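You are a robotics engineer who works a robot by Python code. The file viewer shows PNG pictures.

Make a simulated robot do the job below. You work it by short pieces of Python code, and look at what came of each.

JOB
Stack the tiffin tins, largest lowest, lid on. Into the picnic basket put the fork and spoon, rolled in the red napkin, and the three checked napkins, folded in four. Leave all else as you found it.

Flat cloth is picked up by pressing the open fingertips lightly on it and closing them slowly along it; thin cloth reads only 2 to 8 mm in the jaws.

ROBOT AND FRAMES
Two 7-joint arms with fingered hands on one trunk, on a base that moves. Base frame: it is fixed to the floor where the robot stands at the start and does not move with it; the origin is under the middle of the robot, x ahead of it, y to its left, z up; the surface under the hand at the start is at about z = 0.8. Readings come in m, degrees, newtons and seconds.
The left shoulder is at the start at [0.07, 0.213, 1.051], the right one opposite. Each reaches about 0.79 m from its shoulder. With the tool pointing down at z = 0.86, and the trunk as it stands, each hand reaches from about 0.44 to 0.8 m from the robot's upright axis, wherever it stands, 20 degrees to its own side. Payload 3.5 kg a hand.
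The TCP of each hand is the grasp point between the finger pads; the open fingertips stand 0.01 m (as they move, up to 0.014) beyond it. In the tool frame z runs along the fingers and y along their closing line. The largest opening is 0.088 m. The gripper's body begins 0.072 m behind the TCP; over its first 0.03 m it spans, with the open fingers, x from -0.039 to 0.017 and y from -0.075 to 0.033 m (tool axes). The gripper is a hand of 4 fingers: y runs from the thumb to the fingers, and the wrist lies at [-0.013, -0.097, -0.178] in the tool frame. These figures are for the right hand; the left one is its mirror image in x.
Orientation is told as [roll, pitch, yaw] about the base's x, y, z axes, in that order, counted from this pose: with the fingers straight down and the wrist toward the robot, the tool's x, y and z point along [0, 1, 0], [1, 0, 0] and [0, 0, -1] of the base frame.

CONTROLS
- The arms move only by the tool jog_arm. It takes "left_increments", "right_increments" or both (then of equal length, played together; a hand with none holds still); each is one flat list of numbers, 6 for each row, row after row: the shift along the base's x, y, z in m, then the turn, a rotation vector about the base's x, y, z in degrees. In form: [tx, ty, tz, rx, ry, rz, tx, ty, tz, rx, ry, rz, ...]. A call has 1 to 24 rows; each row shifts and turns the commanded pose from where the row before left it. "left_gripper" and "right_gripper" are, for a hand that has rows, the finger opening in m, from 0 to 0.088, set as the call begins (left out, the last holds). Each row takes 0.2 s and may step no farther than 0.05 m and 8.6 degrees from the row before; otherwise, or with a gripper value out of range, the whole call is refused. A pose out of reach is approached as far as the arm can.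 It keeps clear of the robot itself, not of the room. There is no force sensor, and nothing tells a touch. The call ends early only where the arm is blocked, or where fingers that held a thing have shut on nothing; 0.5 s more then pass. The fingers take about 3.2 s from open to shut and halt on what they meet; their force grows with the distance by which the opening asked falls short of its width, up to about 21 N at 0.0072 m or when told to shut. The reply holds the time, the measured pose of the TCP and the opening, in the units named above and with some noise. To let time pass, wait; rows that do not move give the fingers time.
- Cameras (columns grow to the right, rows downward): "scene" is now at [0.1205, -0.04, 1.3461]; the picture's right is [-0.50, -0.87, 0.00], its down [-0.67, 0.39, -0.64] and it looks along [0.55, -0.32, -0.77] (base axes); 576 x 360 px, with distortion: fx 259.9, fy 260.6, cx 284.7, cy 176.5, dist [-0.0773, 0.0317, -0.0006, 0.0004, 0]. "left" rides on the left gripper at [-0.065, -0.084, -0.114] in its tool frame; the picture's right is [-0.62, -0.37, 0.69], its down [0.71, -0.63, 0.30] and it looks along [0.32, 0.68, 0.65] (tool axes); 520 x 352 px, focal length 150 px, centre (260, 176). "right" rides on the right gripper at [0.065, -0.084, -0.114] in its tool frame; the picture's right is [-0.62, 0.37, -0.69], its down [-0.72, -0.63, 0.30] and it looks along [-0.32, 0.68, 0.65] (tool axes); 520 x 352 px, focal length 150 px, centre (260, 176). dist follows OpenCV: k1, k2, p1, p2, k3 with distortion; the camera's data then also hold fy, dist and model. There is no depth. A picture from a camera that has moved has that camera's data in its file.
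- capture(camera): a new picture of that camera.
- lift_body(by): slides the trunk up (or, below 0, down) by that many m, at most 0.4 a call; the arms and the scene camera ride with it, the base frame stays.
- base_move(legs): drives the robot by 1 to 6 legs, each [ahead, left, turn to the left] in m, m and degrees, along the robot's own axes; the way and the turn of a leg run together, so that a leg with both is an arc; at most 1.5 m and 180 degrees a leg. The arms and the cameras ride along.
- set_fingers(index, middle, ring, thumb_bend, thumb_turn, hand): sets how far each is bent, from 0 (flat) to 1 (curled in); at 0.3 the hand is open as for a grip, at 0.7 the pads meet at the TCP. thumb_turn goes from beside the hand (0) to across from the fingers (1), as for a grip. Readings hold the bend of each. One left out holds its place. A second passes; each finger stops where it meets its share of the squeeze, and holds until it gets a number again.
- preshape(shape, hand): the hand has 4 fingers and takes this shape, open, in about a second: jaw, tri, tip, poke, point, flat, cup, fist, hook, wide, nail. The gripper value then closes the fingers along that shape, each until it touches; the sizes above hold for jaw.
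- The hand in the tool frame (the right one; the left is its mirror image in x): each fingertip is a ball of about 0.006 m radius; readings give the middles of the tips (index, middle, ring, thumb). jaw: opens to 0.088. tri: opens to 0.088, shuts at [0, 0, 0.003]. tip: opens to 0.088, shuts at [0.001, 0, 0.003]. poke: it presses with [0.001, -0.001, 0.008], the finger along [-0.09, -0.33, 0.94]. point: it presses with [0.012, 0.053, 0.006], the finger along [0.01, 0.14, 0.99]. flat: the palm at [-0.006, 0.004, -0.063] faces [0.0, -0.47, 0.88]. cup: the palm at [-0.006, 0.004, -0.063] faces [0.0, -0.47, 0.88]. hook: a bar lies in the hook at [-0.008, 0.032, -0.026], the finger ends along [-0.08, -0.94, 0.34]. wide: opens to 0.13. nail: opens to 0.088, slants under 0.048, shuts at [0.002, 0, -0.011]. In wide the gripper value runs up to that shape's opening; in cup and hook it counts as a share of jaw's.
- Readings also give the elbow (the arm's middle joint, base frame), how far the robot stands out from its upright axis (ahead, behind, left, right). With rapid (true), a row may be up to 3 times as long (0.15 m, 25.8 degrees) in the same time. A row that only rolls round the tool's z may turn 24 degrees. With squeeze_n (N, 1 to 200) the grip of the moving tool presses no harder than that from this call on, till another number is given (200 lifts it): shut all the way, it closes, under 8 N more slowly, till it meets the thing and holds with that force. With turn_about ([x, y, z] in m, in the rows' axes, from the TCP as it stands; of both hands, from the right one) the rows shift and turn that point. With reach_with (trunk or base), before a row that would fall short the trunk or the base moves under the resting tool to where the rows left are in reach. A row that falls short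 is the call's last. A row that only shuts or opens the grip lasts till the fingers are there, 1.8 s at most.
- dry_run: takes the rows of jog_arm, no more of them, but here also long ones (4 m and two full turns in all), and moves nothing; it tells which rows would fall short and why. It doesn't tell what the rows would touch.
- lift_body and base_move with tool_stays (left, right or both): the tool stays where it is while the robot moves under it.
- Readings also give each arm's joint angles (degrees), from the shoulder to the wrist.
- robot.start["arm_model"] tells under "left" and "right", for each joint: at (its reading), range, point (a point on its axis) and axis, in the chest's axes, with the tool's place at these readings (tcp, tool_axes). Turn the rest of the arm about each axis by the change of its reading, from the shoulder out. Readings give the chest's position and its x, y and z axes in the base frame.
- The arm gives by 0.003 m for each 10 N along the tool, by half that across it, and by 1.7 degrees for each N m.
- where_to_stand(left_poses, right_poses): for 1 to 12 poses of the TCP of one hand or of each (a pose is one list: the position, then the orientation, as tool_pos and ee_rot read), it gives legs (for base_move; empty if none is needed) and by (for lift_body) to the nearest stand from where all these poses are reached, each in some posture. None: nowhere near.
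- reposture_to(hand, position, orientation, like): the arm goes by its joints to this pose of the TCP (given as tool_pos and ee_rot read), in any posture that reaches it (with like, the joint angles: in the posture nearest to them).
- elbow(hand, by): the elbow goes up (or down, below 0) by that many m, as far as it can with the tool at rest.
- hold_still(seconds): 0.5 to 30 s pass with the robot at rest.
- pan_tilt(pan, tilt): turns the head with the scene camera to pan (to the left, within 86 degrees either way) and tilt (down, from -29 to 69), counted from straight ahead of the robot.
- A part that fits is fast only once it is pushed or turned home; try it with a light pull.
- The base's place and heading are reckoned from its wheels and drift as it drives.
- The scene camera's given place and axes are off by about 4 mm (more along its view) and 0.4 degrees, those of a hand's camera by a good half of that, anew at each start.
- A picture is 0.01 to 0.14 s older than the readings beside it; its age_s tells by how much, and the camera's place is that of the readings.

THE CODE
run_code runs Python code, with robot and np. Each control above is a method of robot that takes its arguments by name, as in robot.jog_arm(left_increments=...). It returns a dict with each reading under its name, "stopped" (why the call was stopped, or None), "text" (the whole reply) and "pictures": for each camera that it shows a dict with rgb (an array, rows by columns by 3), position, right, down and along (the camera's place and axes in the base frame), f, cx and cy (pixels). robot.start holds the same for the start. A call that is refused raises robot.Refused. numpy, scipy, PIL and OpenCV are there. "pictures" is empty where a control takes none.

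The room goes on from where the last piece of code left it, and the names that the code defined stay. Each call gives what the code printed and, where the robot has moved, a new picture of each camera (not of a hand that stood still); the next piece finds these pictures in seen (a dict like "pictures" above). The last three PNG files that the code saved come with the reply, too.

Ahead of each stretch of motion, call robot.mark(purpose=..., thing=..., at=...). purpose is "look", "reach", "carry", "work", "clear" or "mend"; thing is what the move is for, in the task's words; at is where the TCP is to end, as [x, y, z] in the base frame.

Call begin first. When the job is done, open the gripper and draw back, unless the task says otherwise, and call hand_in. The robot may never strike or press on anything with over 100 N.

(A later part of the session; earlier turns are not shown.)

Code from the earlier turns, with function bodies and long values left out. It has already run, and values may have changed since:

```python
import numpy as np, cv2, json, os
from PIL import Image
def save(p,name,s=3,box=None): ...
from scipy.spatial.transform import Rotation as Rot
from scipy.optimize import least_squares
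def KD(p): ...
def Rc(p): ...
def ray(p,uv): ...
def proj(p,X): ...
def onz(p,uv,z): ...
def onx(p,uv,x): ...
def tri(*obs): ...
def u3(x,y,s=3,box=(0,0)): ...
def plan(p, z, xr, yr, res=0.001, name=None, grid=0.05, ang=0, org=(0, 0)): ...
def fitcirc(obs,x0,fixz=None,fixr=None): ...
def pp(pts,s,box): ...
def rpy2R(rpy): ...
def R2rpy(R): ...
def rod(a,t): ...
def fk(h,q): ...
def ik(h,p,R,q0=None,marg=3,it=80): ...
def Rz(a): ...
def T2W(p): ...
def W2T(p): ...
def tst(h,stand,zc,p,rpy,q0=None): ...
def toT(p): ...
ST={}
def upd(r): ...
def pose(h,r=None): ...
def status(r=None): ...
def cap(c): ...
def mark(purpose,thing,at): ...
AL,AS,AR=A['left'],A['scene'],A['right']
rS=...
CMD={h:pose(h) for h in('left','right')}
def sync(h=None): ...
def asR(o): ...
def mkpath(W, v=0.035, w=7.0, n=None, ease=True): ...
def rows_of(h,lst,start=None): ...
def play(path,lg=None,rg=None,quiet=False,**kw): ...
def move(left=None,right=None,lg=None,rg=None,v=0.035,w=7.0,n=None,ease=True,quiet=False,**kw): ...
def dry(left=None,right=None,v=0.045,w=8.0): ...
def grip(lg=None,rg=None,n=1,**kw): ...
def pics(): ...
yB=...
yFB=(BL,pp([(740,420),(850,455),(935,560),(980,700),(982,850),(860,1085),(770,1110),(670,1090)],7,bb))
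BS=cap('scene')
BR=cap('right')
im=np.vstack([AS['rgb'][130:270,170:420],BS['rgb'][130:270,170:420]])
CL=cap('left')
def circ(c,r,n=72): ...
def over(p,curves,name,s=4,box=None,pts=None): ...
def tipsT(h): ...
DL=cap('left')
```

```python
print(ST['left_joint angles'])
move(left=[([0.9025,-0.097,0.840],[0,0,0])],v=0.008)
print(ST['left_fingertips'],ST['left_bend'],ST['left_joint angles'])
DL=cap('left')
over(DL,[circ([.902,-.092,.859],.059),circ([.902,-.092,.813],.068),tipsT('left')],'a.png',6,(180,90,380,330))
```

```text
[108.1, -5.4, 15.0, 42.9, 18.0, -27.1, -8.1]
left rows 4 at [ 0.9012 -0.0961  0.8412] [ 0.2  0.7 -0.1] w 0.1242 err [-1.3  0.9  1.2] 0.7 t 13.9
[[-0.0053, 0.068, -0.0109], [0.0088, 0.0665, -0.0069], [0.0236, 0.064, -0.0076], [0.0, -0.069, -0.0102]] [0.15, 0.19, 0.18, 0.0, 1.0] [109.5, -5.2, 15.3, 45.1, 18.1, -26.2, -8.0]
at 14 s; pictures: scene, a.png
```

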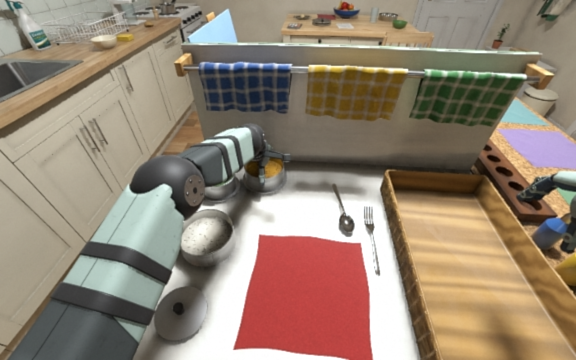

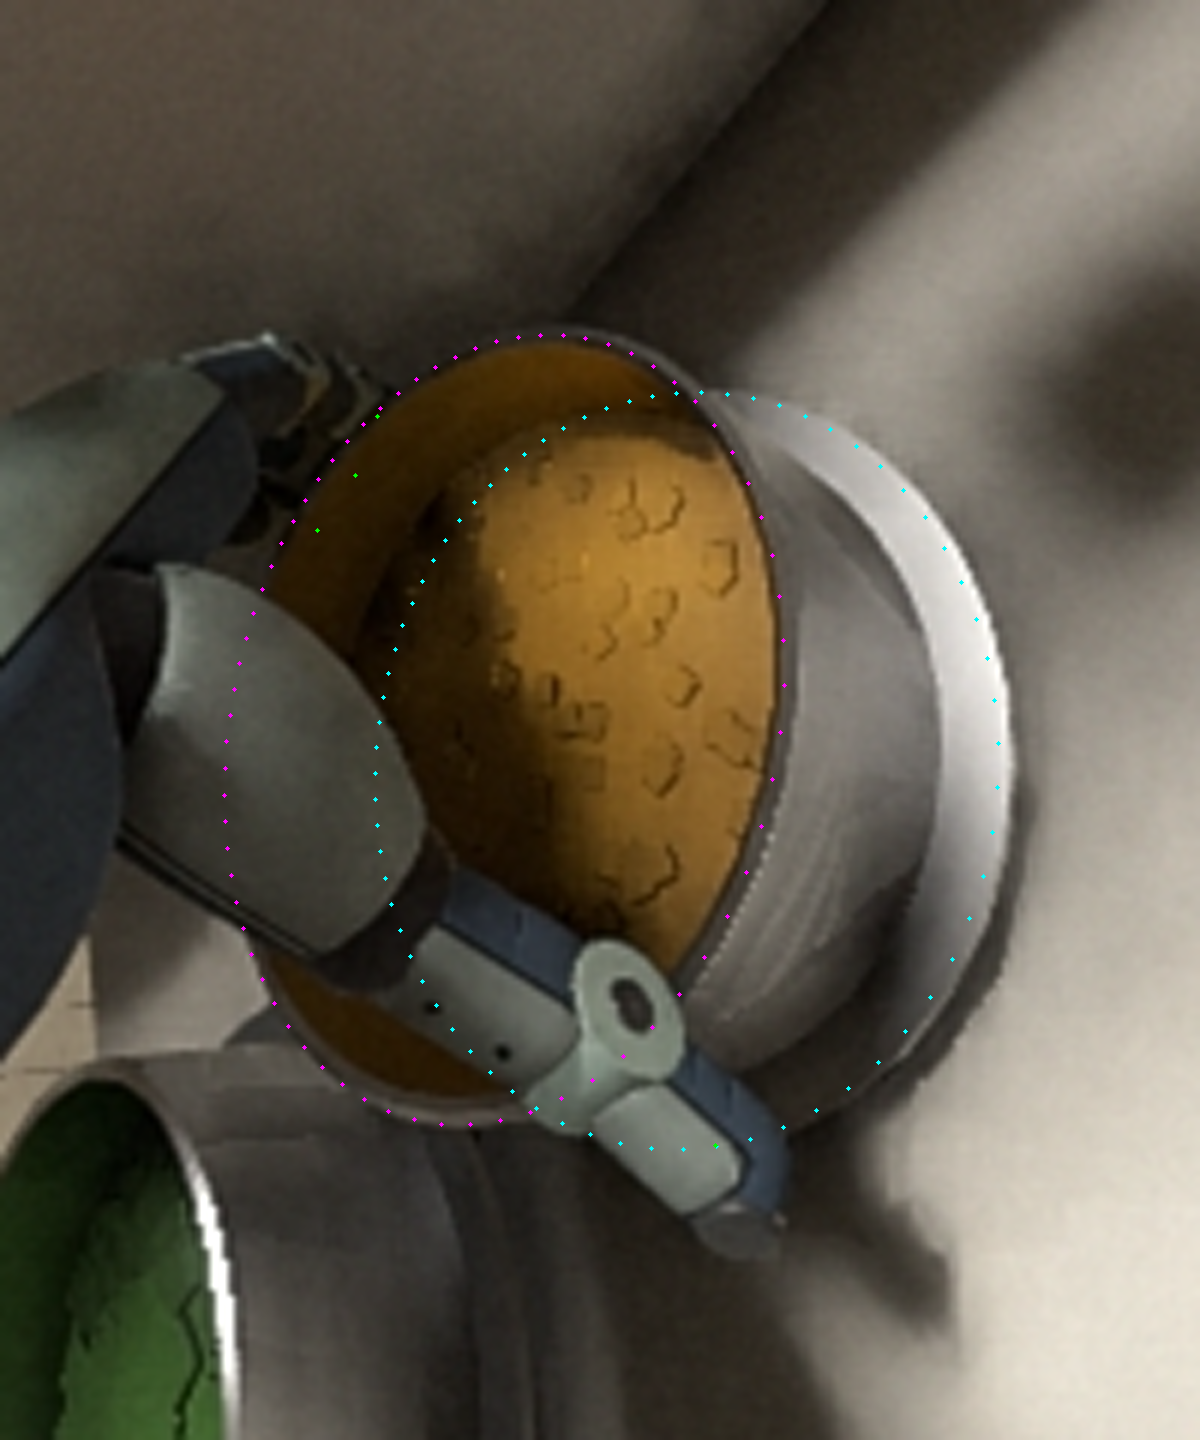

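```python
mark('carry','middle tiffin tin',[0.66,0.013,0.885])
move(left=[([0.9005,-0.097,0.858],[0,0,0])],v=0.007,lg=0.09)
print(ST['left_fingertips'],ST['left_bend'])
EL=cap('left')
p,R=pose('left');d=p-np.array([0.9012,-0.0961,0.8412])
over(EL,[circ(np.array([.902,-.092,.859])+d,.059),circ(np.array([.902,-.092,.813])+d,.068),tipsT('left')],'a.png',6,(180,90,380,330))
```

```text
left rows 4 at [ 0.8996 -0.0961  0.8592] [ 0.2  0.1 -0.1] w 0.1116 err [-0.9  0.9  1.2] 0.2 t 15.3
[[-0.0038, 0.0607, -0.0044], [0.0092, 0.0607, -0.0029], [0.0233, 0.0596, -0.0063], [-0.0001, -0.06, -0.0042]] [0.23, 0.23, 0.22, 0.0, 1.0]
at 15 s; pictures: scene, left, a.png
```

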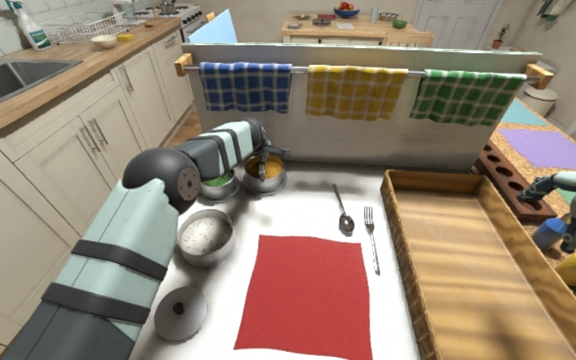

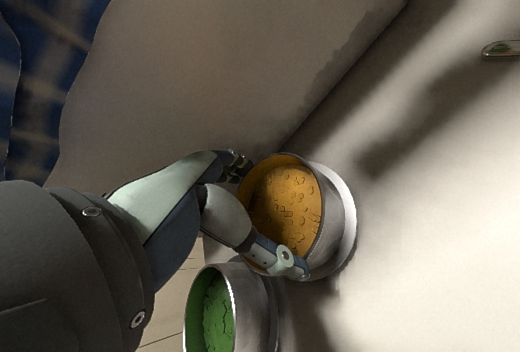

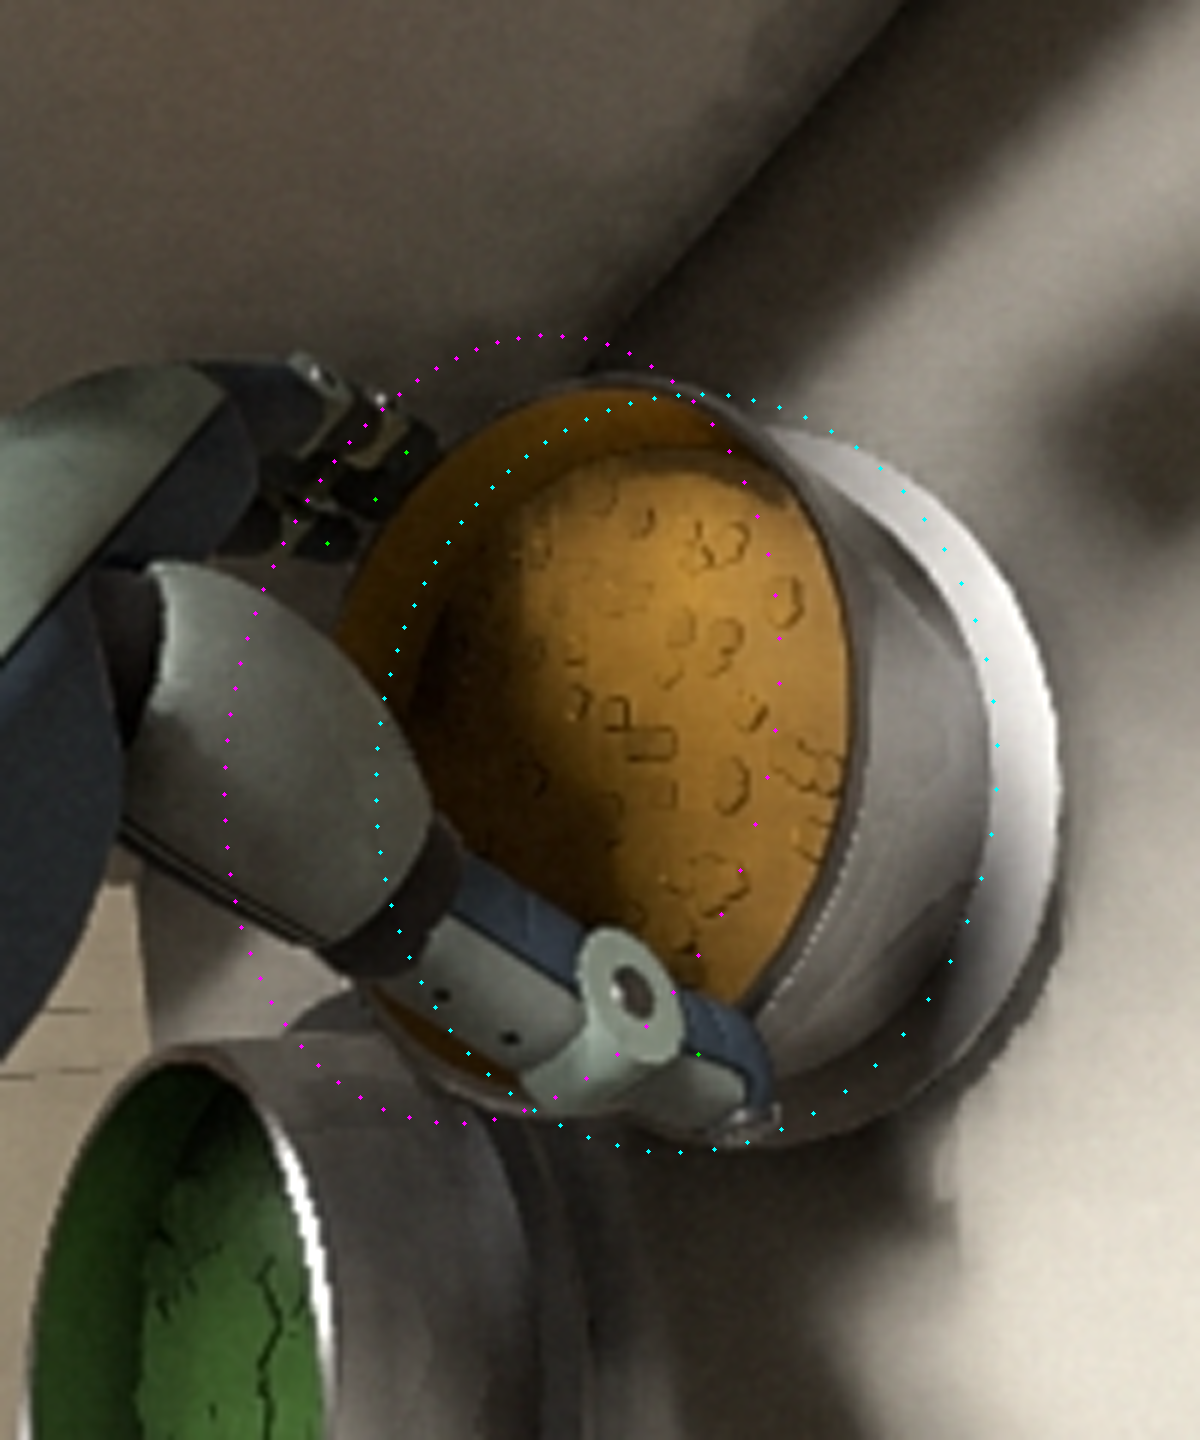

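```python
def camtool(h):
    p,R=pose(h);c=cap(h);q=dict(c)
    q['position']=R.T@(c['position']-p)
    for k in('right','down','along'): q[k]=R.T@c[k]
    return q
CT=camtool('left');print({k:CT[k] for k in('position','right','down','along')})
print('jaw  thumb IP',onx(CT,u3(858,721),-0.009),'end',onx(CT,u3(903,785),0.0),'idx PIP',onx(CT,u3(727,488),-0.012),'DIP',onx(CT,u3(757,500),-0.012))
print('wide thumb IP',onx(CT,u3(738,890,7,(180,130)),-0.009),'end',onx(CT,u3(845,1185,7,(180,130)),0.0),'idx PIP',onx(CT,u3(330,118,7,(180,130)),-0.012),'DIP',onx(CT,u3(385,135,7,(180,130)),-0.012))
print('.111 thumb IP',onx(CT,u3(632,995,6,(180,90)),-0.009),'end',onx(CT,u3(750,1130,6,(180,90)),0.0),'idx PIP',onx(CT,u3(320,375,6,(180,90)),-0.012),'DIP',onx(CT,u3(383,403,6,(180,90)),-0.012))
print('thumb MCP',onx(CT,u3(770,690),-0.005))
ES=cap('scene');save(ES,'a.png',10,(225,115,305,205))
save(EL,'b.png',10,(190,135,320,300))
st=(0.1765,-0.2137)
for o in([0,0,30],[0,-20,30],[0,-30,45]):
    print(o,tst('right',st,1.05,[0.90,-0.15,0.85],o),tst('right',st,1.05,[0.66,-0.045,0.90],o))
```

```text
{'position': array([-0.0653, -0.0841, -0.1134]), 'right': array([-0.6215, -0.3681,  0.6915]), 'down': array([ 0.7138, -0.6301,  0.3061]), 'along': array([0.323 , 0.6838, 0.6543])}
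jaw  thumb IP [-0.009  -0.046  -0.0159] end [ 0.     -0.0578  0.0049] idx PIP [-0.012   0.0417 -0.0263] DIP [-0.012   0.0436 -0.0107]
wide thumb IP [-0.009  -0.0576 -0.0263] end [ 0.     -0.078  -0.0173] idx PIP [-0.012   0.0638 -0.0401] DIP [-0.012   0.069  -0.0276]
.111 thumb IP [-0.009  -0.0568 -0.0257] end [ 0.     -0.0687 -0.0015] idx PIP [-0.012   0.0568 -0.0337] DIP [-0.012   0.0588 -0.0178]
thumb MCP [-0.005  -0.0366 -0.0375]
[0, 0, 30] (array([ 90., -20.,   8.,   5.,   0., -46., -12.]), 0.0236, array([ 0.52, -0.32,  1.06])) (array([136., -20.,  50.,  85.,  29., -10.,  -4.]), 0.0, array([ 0.44, -0.3 ,  1.23]))
[0, -20, 30] (array([106., -20.,  -2.,  43., -13.,  -4.,   1.]), 0.0001, array([ 0.52, -0.33,  1.1 ])) (array([139., -20.,  49., 101.,  28.,  22.,   5.]), 0.0002, array([ 0.43, -0.3 ,  1.24]))
[0, -30, 45] (array([ 97., -16., -16.,  33., -36.,   8.,   0.]), 0.0001, array([ 0.53, -0.35,  1.06])) (array([140., -20.,  34., 107.,  -4.,  37., -13.]), 0.0, array([ 0.44, -0.31,  1.24]))
at 15 s; pictures: a.png, b.png
```

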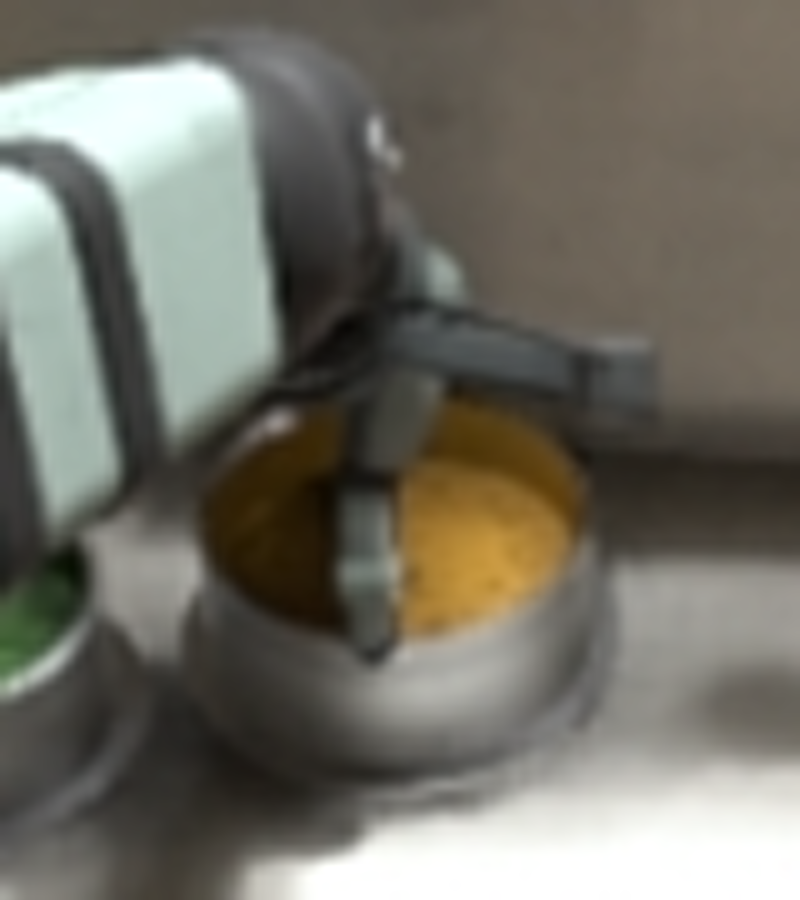

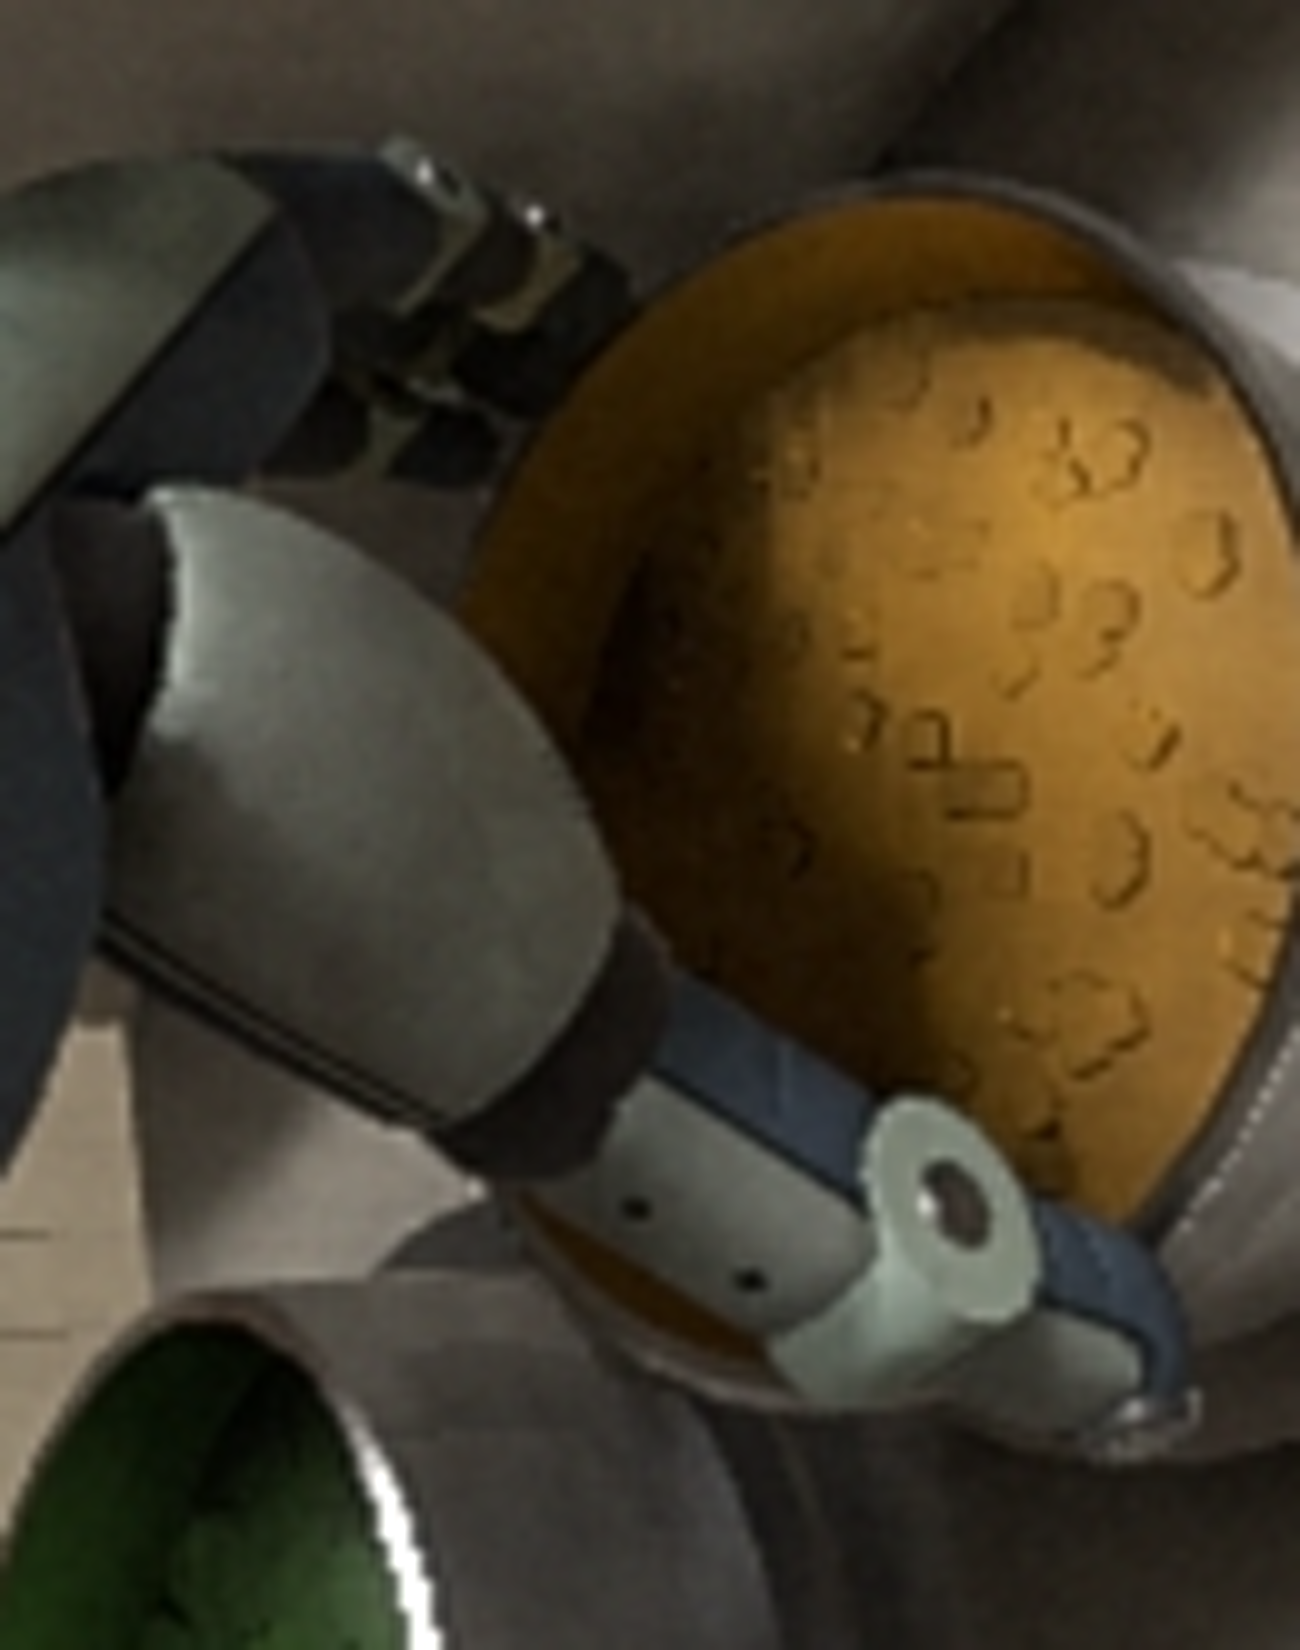

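```python
bb=(180,130)
yC=(CL,pp([(400,450),(480,290),(600,190),(720,160),(840,190),(950,305),(1003,500),(985,700),(900,870),(560,995)],7,bb))
fC=(CL,pp([(590,335),(680,265),(790,240),(880,255),(505,470),(487,560)],7,bb))
print(fitcirc([yB,yC],[.9,-.09,.86,.058]),fitcirc([yC],[.9,-.09,.86,.058],fixz=0.859))
def foodz(ob,c,r):
    def res(z): return [np.hypot(*(onz(ob[0],uv,z[0])[:2]-c))-r for uv in ob[1]]
    s=least_squares(res,[0.84]);return s.x,np.std(s.fun)
print('food',foodz(fC,np.array([.902,-.092]),0.0572))
mark('mend','middle tiffin tin',[0.843,-0.094,0.847])
move(left=[([0.895,-0.096,0.878],[0,-3,0])],v=0.02,lg=0.112)
upd(robot.preshape(shape='jaw',hand='left'))
move(left=[([0.843,-0.096,0.877],[0,-15,0])],lg=0.024,v=0.015,w=3,n=8)
print(ST['left_fingertips'],ST['left_bend'])
FL=cap('left')
over(FL,[circ([.902,-.092,.859],.059),tipsT('left')],'a.png',8,(190,90,350,270))
```

```text
(array([ 0.9023, -0.092 ,  0.859 ,  0.059 ]), 0.001) (array([ 0.9017, -0.0926,  0.859 ,  0.0585]), 0.0006)
food (array([0.8315]), np.float64(0.0006454753743890638))
left rows 2 at [ 0.8945 -0.0952  0.8781] [-0.  -3.  -0.1] w 0.113 err [-0.5  0.8  0.1] 0.1 t 16.3
left rows 8 at [ 0.8415 -0.0953  0.8774] [ -0.  -14.9  -0.1] w 0.0241 err [-1.5  0.7  0.4] 0.1 t 19.3
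[[-0.0054, 0.0184, 0.0029], [0.009, 0.0174, 0.0036], [0.0231, 0.0174, 0.0005], [0.0, -0.0173, 0.0011]] [0.6, 0.6, 0.59, 0.6, 1.0]
at 19 s; pictures: scene, left, a.png
```

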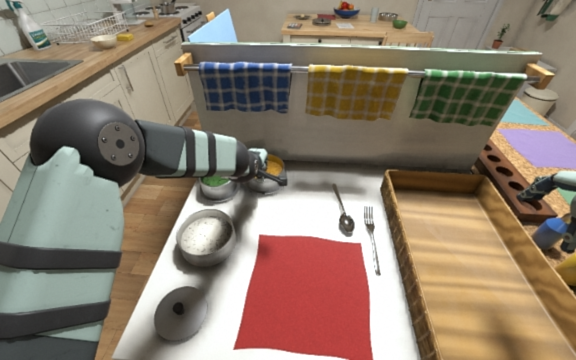

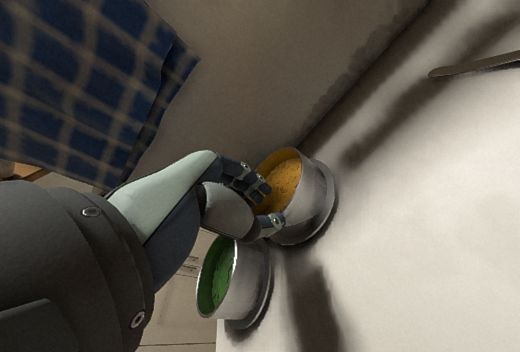

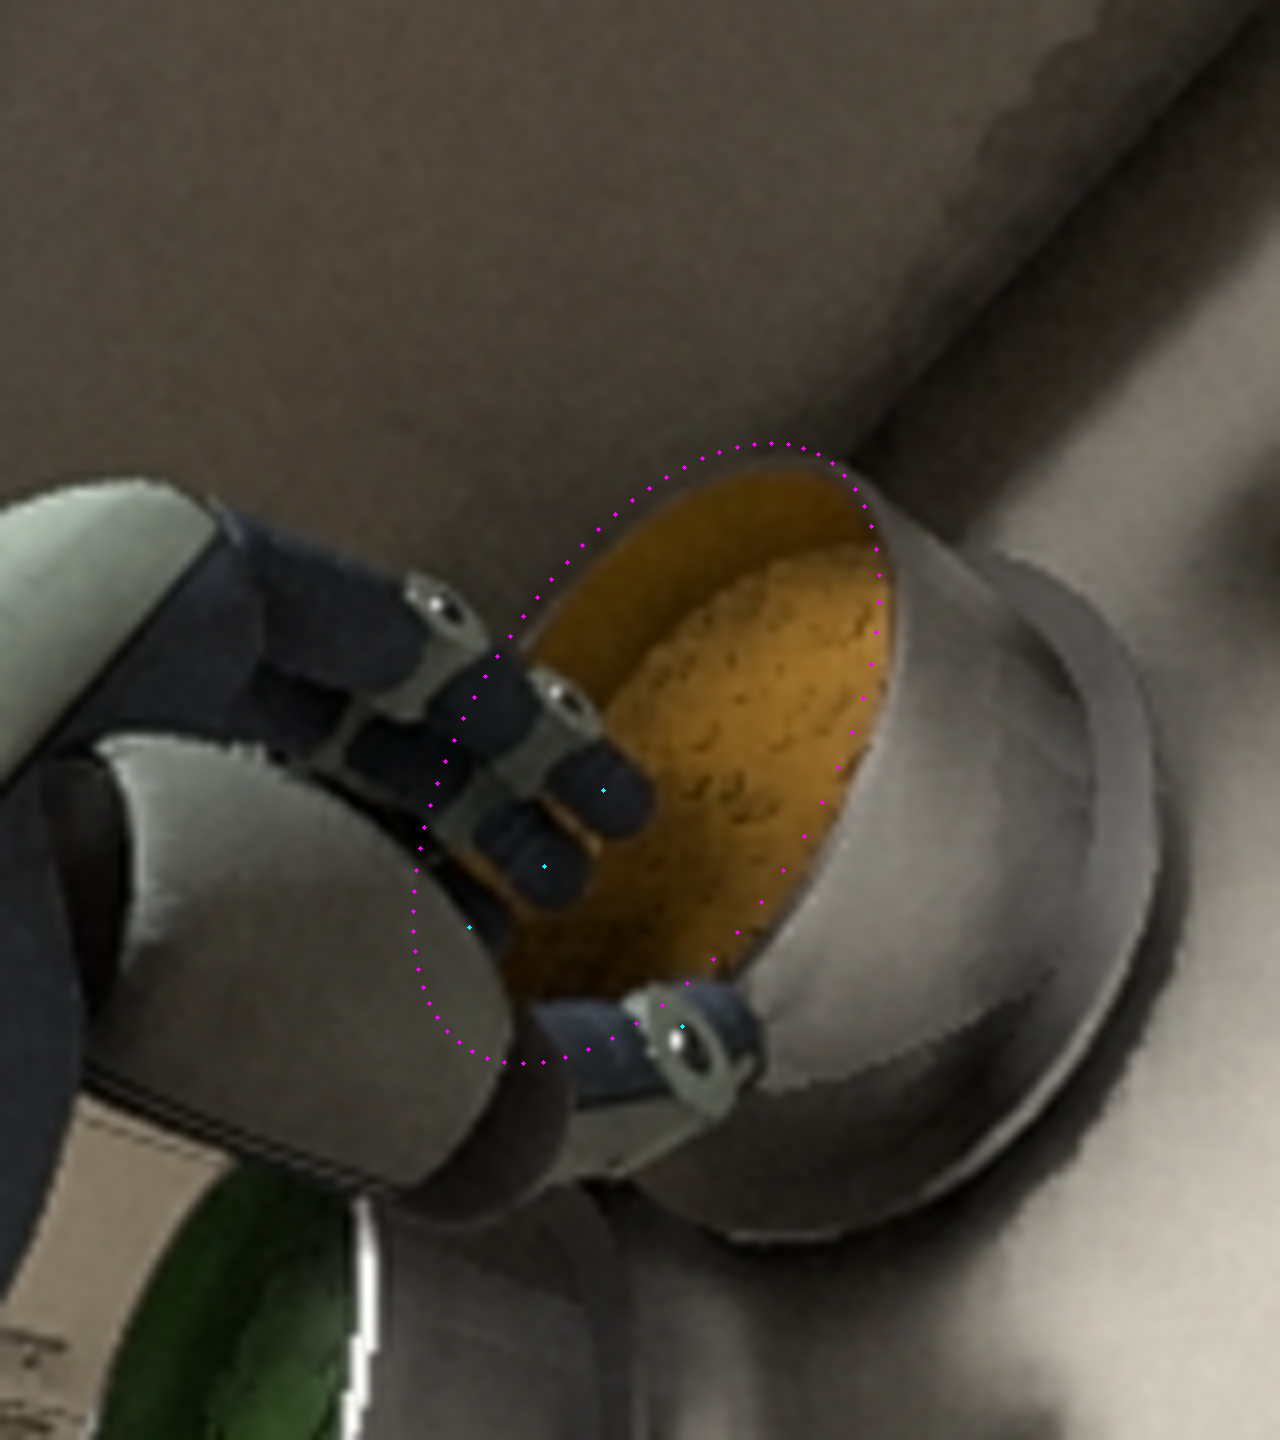

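```python
bb=(190,90)
yF2=(FL,pp([(525,640),(600,555),(700,487),(800,460),(870,500),(898,620),(870,760),(805,890),(735,975)],8,bb))
fF2=(FL,pp([(980,552),(1070,600),(1140,720),(1160,850),(1110,1020),(980,1160),(830,1235),(730,1238)],8,bb))
for z in(0.853,0.855,0.857,0.859): print(fitcirc([yF2],[.9,-.09,.86,.058],fixz=z),fitcirc([fF2],[.9,-.09,.81,.068],fixz=z-0.046))
for x in(-0.011,-0.013):
    print('PIP',onx(CT,u3(448,612,8,bb),x),'DIP',onx(CT,u3(568,703,8,bb),x))
for x in(-0.006,-0.008): print('IP',onx(CT,u3(690,1050,8,bb),x))
```

```text
(array([ 0.9039, -0.0895,  0.853 ,  0.0605]), 0.0008) (array([ 0.8978, -0.0914,  0.807 ,  0.0687]), 0.001)
(array([ 0.9008, -0.0907,  0.855 ,  0.0595]), 0.0008) (array([ 0.8957, -0.0922,  0.809 ,  0.0678]), 0.001)
(array([ 0.8977, -0.092 ,  0.857 ,  0.0584]), 0.0008) (array([ 0.8936, -0.0931,  0.811 ,  0.067 ]), 0.001)
(array([ 0.8946, -0.0932,  0.859 ,  0.0573]), 0.0007) (array([ 0.8915, -0.094 ,  0.813 ,  0.0661]), 0.001)
PIP [-0.011   0.0389 -0.0216] DIP [-0.011   0.028  -0.0041]
PIP [-0.013   0.0344 -0.025 ] DIP [-0.013   0.0238 -0.0081]
IP [-0.006  -0.0265 -0.0103]
IP [-0.008  -0.0285 -0.0138]
at 19 s; pictures: none, as the robot has not moved
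```

```python
def pinchpose(c,z,yaw,r=0.0578,pitch=-28,side=-0.003):
    off=Rz(yaw)@np.array([-r,side,0]);return (np.array([c[0],c[1],z])+off,[0,pitch,yaw])
dry(left=[([0.84,-0.095,0.84],[0,-28,0]),([0.84,-0.095,0.92],[0,-28,0]),pinchpose([.76,-.04],0.925,-25),pinchpose([.66,.013],0.92,-50),pinchpose([.66,.013],0.885,-50)])
move(left=[([0.840,-0.0955,0.866],[0,-27,0]),([0.8405,-0.0955,0.841],[0,-28,0])],v=0.012,w=5)
grip(lg=0.0)
print(ST['left_fingertips'],ST['left_bend'])
GL=cap('left')
mark('carry','middle tiffin tin',pinchpose([.66,.013],0.887,-50)[0])
move(left=[([0.8405,-0.0955,0.858],None)],v=0.007)
print(ST['left_fingertips'],ST['left_bend'])
HL=cap('left')
a=over(GL,[circ([.898,-.092,.857],.0585),circ([.898,-.092,.811],.068)],None,5,(190,90,370,270))
b=over(HL,[circ([.898,-.092,.874],.0585),circ([.898,-.092,.828],.068)],None,5,(190,90,370,270))
Image.fromarray(np.hstack([a,b])).save('a.png')
```

```text
every row is in reach
left fingertips at the last pose, as now bent (base frame): [[0.624, -0.072, 0.891], [0.636, -0.064, 0.891], [0.647, -0.057, 0.894], [0.612, -0.041, 0.875]]
left rows 6 at [ 0.8384 -0.0947  0.8415] [  0.2 -27.8  -0.3] w 0.0238 err [-2.1  0.8  0.5] 0.3 t 20.8
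left rows 1 at [ 0.8382 -0.0944  0.8413] [  0.2 -27.7  -0.3] w 0.0021 err [-2.3  1.1  0.3] 0.4 t 22.1
[[-0.0046, 0.0086, 0.0032], [0.0091, 0.0076, 0.0027], [0.0232, 0.0155, -0.0004], [0.0001, -0.004, 0.0022]] [0.69, 0.68, 0.62, 0.72, 1.0]
left rows 4 at [ 0.8395 -0.0949  0.8581] [  0.2 -28.1  -0.3] w 0.0018 err [-1.   0.6  0.1] 0.3 t 23.3
[[-0.0036, 0.0066, 0.003], [0.0099, 0.0076, 0.0028], [0.0228, 0.0123, -0.0008], [-0.0003, -0.0035, 0.0013]] [0.7, 0.7, 0.65, 0.71, 1.0]
at 23 s; pictures: scene, left, a.png
```

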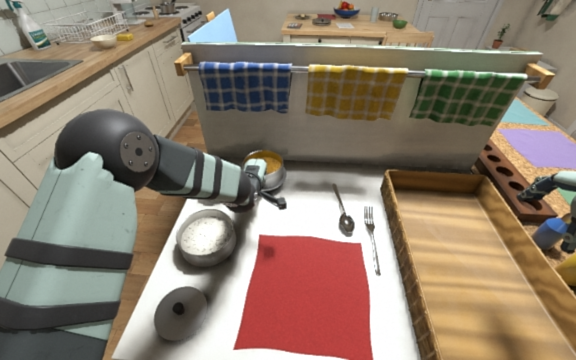

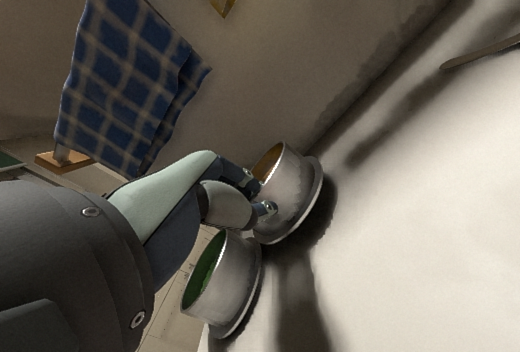

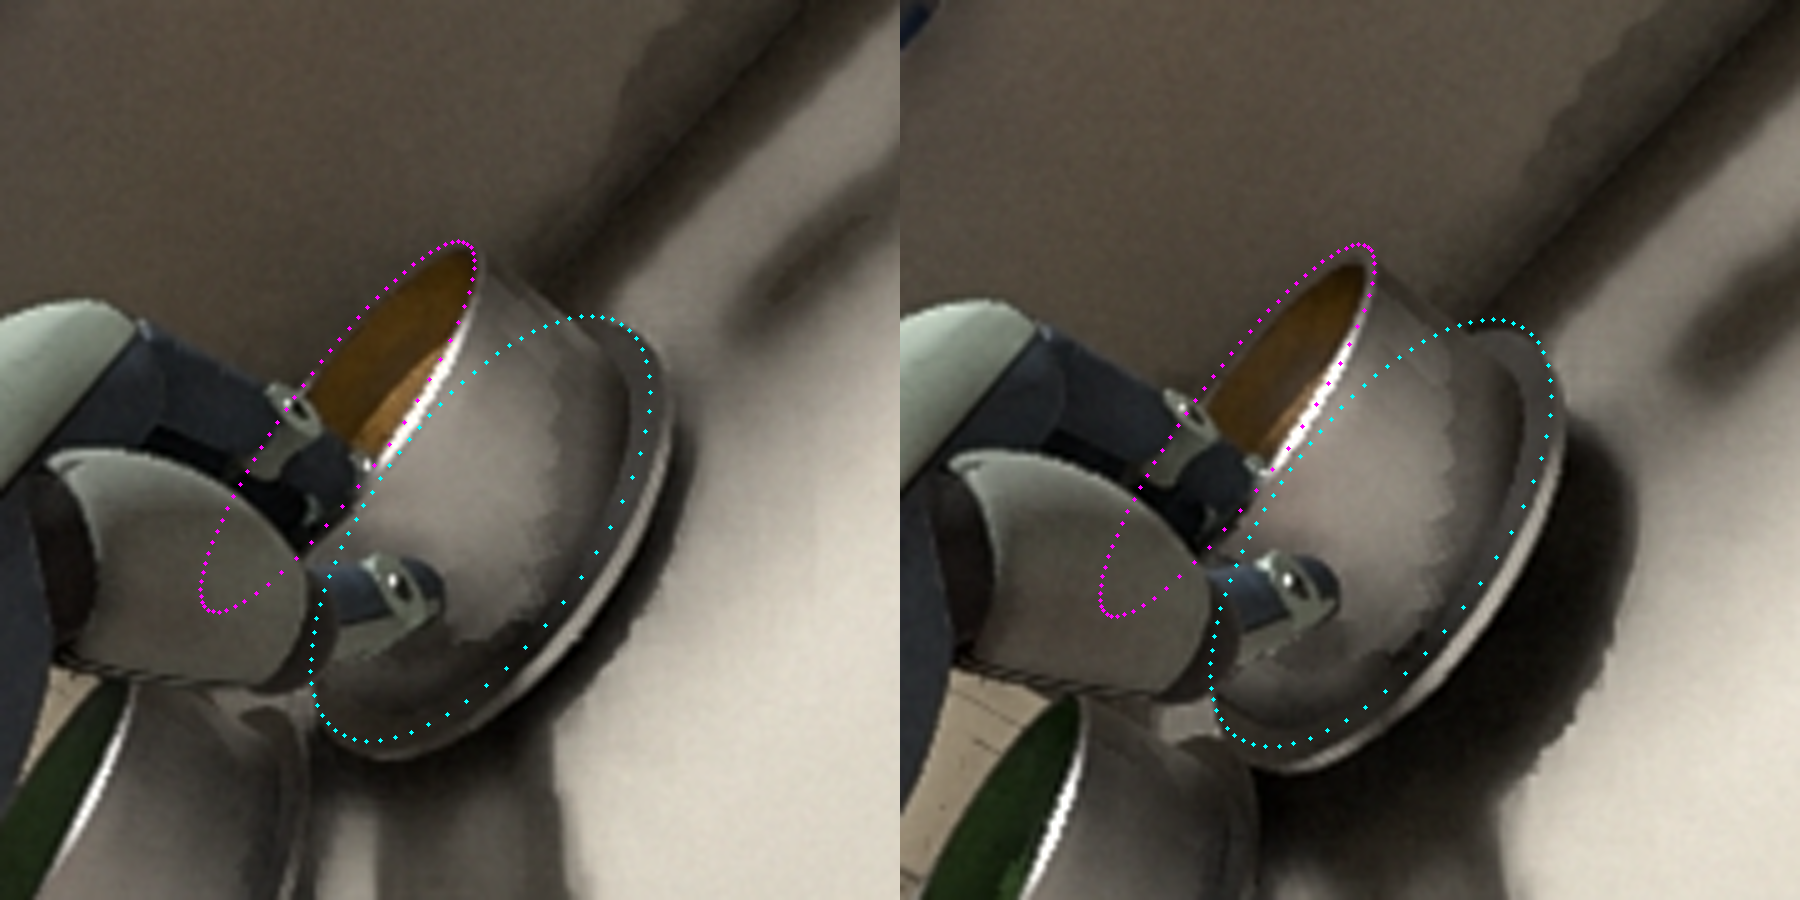

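```python
pp_=lambda c,z,y:pinchpose(c,z,y,pitch=-30)
move(left=[([0.838,-0.0955,0.895],[0,-29,0]),pp_([.86,-.08],0.925,-8),pp_([.76,-.035],0.93,-28),pp_([.675,.008],0.922,-48),pp_([.661,.014],0.909,-50)],v=0.022,w=5)
print(ST['left_fingertips'])
IL=cap('left');IS=cap('scene')
save(IL,'a.png',7,(200,100,380,300));save(IS,'b.png',10,(150,170,260,280))
```

```text
left rows 16 at [0.6212 0.0574 0.9102] [  0.1 -29.8 -50. ] w 0.0018 err [-0.4  1.1  1.2] 0.2 t 27.3
[[-0.0036, 0.0066, 0.003], [0.0101, 0.0057, 0.0029], [0.0226, 0.0107, -0.0001], [-0.0002, -0.004, 0.002]]
at 27 s; pictures: scene, left, a.png, b.png
```

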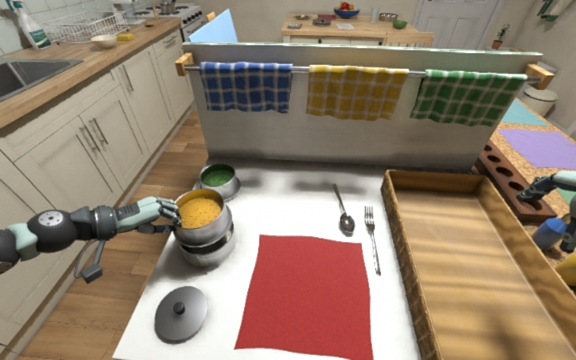

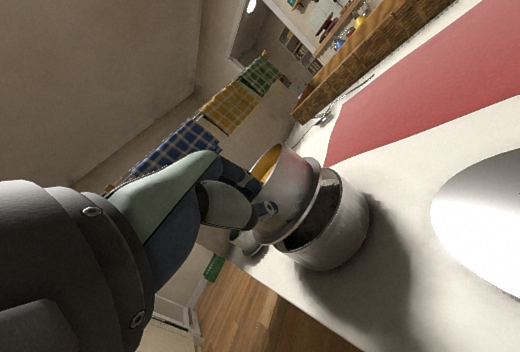

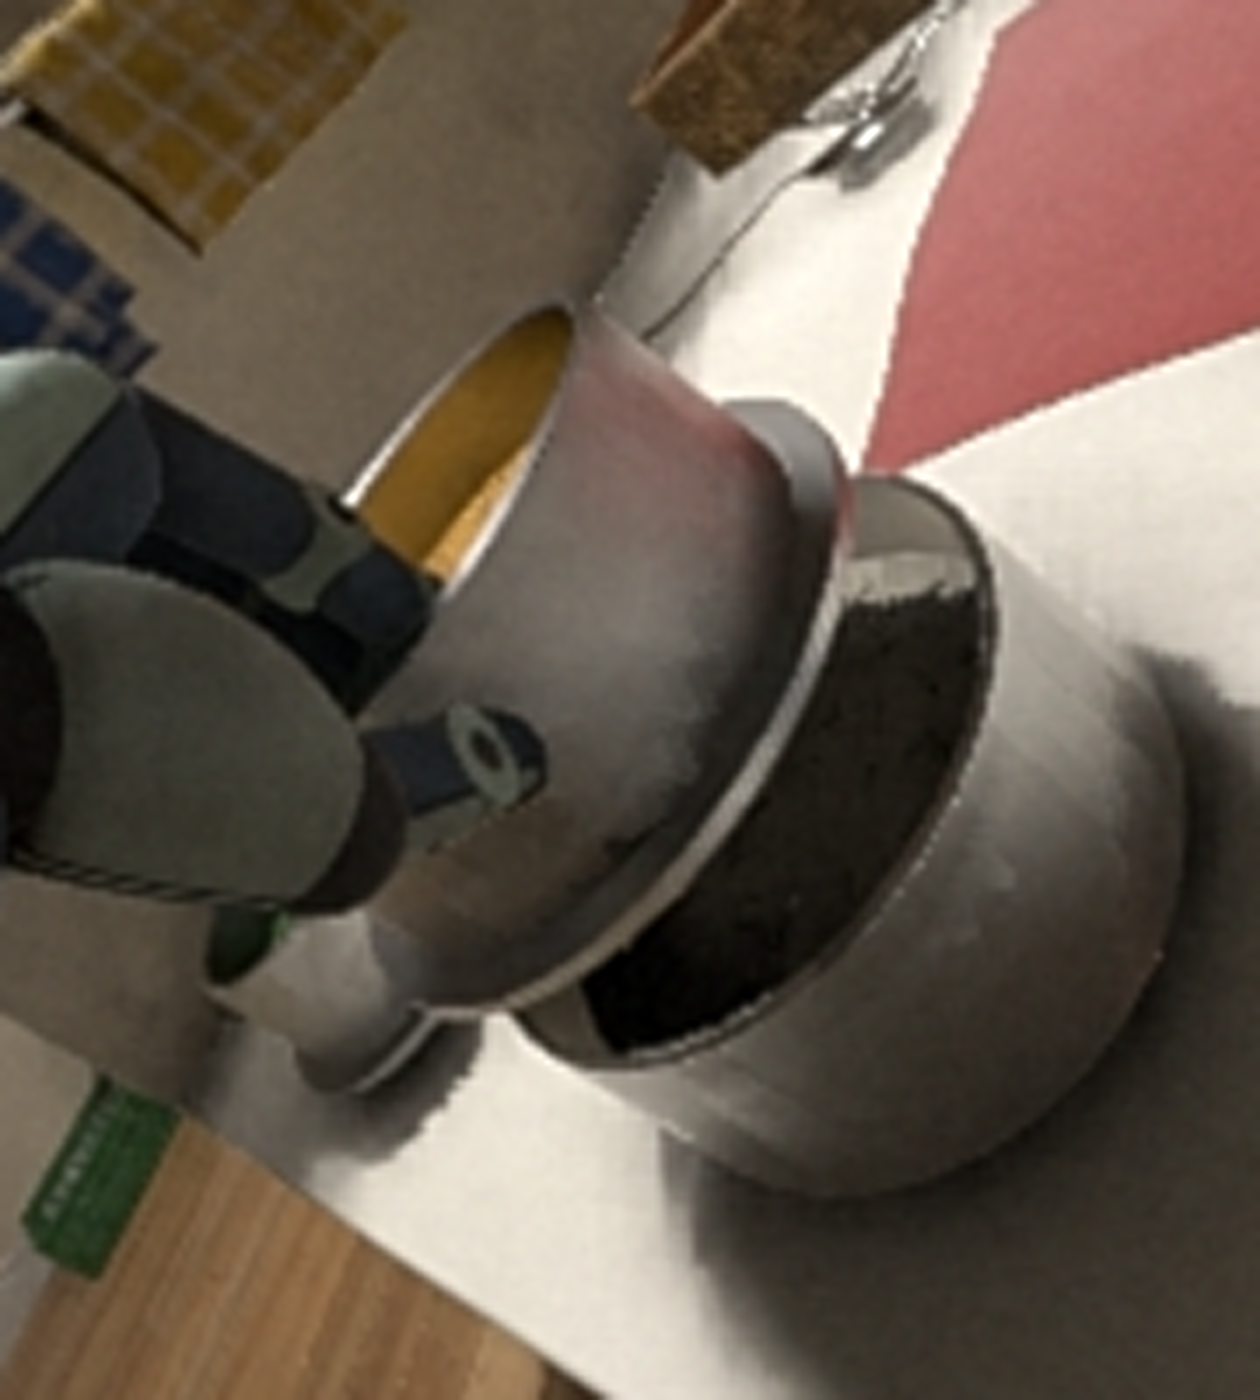

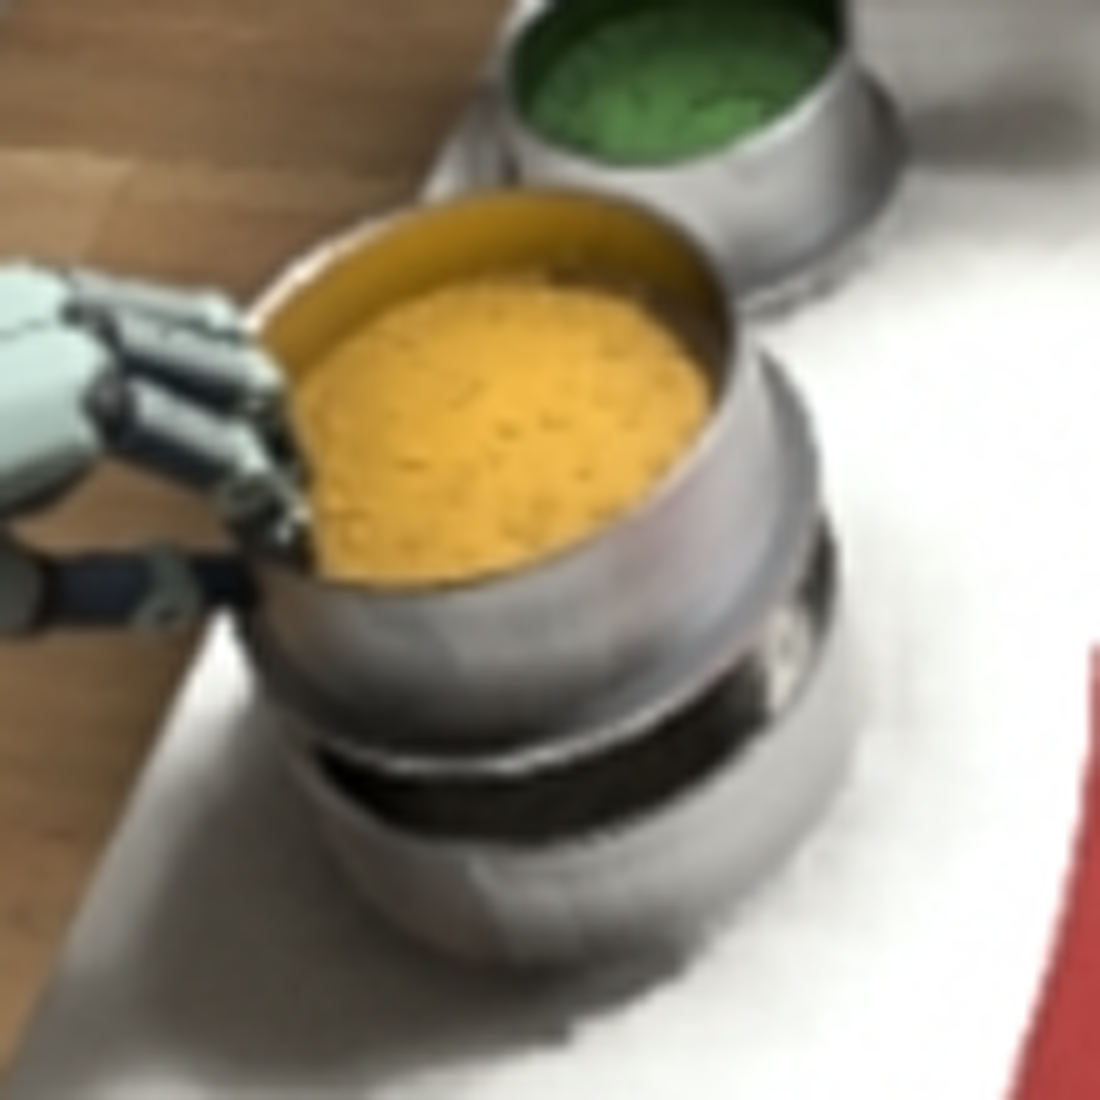

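```python
def fittin(obs,x0,fix={}):
    # obs: list of (pic,pts,depth below rim,radius); v=[x,y,z,ax,ay]
    R_=[(ray(p,uv),dz,r) for p,pts,dz,r in obs for uv in pts]
    def res(v):
        n=Rot.from_rotvec([v[3],v[4],0],degrees=True).apply([0,0,1]);e1=np.cross(n,[0,1,0]);e1/=np.linalg.norm(e1);e2=np.cross(n,e1)
        a=np.linspace(0,2*np.pi,720);C=np.outer(np.cos(a),e1)+np.outer(np.sin(a),e2);out=[]
        for (o,d),dz,r in R_:
            c=v[:3]-n*dz;X=o+d*((c-o)@n)/(d@n);sg=np.sign(np.linalg.norm(X-c)-r)
            Q=c+r*C-o;dist=np.linalg.norm(Q-np.outer(Q@d,d),axis=1).min();out.append(sg*dist)
        return out+[(v[k]-val)*1 for k,val in fix.items()]
    s=least_squares(res,x0,x_scale=[.01,.01,.01,5,5],diff_step=None,jac='3-point');return s.x,round(float(np.std(s.fun)),4)
bL_=(200,100);bS_=(150,170)
yIL=pp([(345,505),(420,405),(500,328),(555,303),(577,330),(545,420),(495,530),(445,595)],7,bL_)
fIL=pp([(740,400),(800,410),(843,480),(835,580),(790,700),(700,860),(600,950),(500,1003),(430,1005),(385,970)],7,bL_)
rIL=pp([(870,475),(940,500),(988,580),(990,690),(950,805),(880,910),(780,1005),(660,1065),(570,1060),(515,1015)],7,bL_)
yIS=pp([(255,320),(330,252),(430,205),(540,188),(660,215),(730,300),(725,400),(660,500),(540,568),(410,595),(310,580)],10,bS_)
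fIS=pp([(765,355),(810,440),(812,550),(750,645),(620,725),(480,765),(360,755),(280,700)],10,bS_)
rIS=pp([(828,520),(835,610),(790,710),(680,795),(540,847),(410,835),(320,775)],10,bS_)
for nm,ob,orr in(('L',[(IL,yIL,0,.0585),(IL,fIL,.048,.068)],(IL,rIL)),('S',[(IS,yIS,0,.0585),(IS,fIS,.048,.068)],(IS,rIS))):
    print(nm,'yel',fittin(ob,[.66,.014,.925,0,0]),'rice',fitcirc([orr],[.66,.014,.855,.066],fixr=.0665),fitcirc([orr],[.66,.014,.855,.066],fixz=.854))
print('both',fittin([(IL,yIL,0,.0585),(IL,fIL,.048,.068),(IS,yIS,0,.0585),(IS,fIS,.048,.068)],[.66,.014,.925,0,0]),fittin([(IL,rIL,0,.0665),(IS,rIS,0,.0665),(AS,rS[1],0,.0665)],[.66,.014,.855,0,0],{3:0,4:0}))
```

```text
L yel (array([ 0.6625,  0.0198,  0.9265, -1.9687,  0.3312]), 0.0006) rice (array([0.6565, 0.0155, 0.8493, 0.0665]), 0.0003) (array([0.6498, 0.0195, 0.854 , 0.0639]), 0.0003)
S yel (array([ 0.6702,  0.0189,  0.9262, -1.2986, -0.2821]), 0.0007) rice (array([0.6686, 0.016 , 0.8464, 0.0665]), 0.0006) (array([0.6633, 0.0127, 0.854 , 0.0655]), 0.0006)
both (array([ 0.6679,  0.0189,  0.926 , -2.9581, -0.7031]), 0.0017) (array([ 0.6639,  0.0148,  0.8485, -0.    , -0.    ]), 0.0027)
at 27 s; pictures: none, as the robot has not moved
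```

```python
p0,R0_=CMD['left'];R1=Rot.from_rotvec([1.3,0,0],degrees=True).as_matrix()@R0_
t=p0+[-0.0047,-0.0038,0]
move(left=[(t+[0,0,-0.008],R1),(t+[0,0,-0.026],R1)],v=0.007)
JL=cap('left');JS=cap('scene')
save(JL,'a.png',7,(200,100,380,300));save(JS,'b.png',10,(150,170,260,280))
print(ST['left_fingertips'])
```

```text
left rows 6 at [0.6162 0.0537 0.8849] [  0.7 -29.2 -50.3] w 0.0014 err [-0.6  1.1  1.9] 0.3 t 29.0
[[-0.0045, 0.006, 0.0039], [0.0101, 0.0057, 0.0029], [0.0228, 0.0109, -0.0009], [0.0014, -0.0057, 0.002]]
at 29 s; pictures: scene, left, a.png, b.png
```

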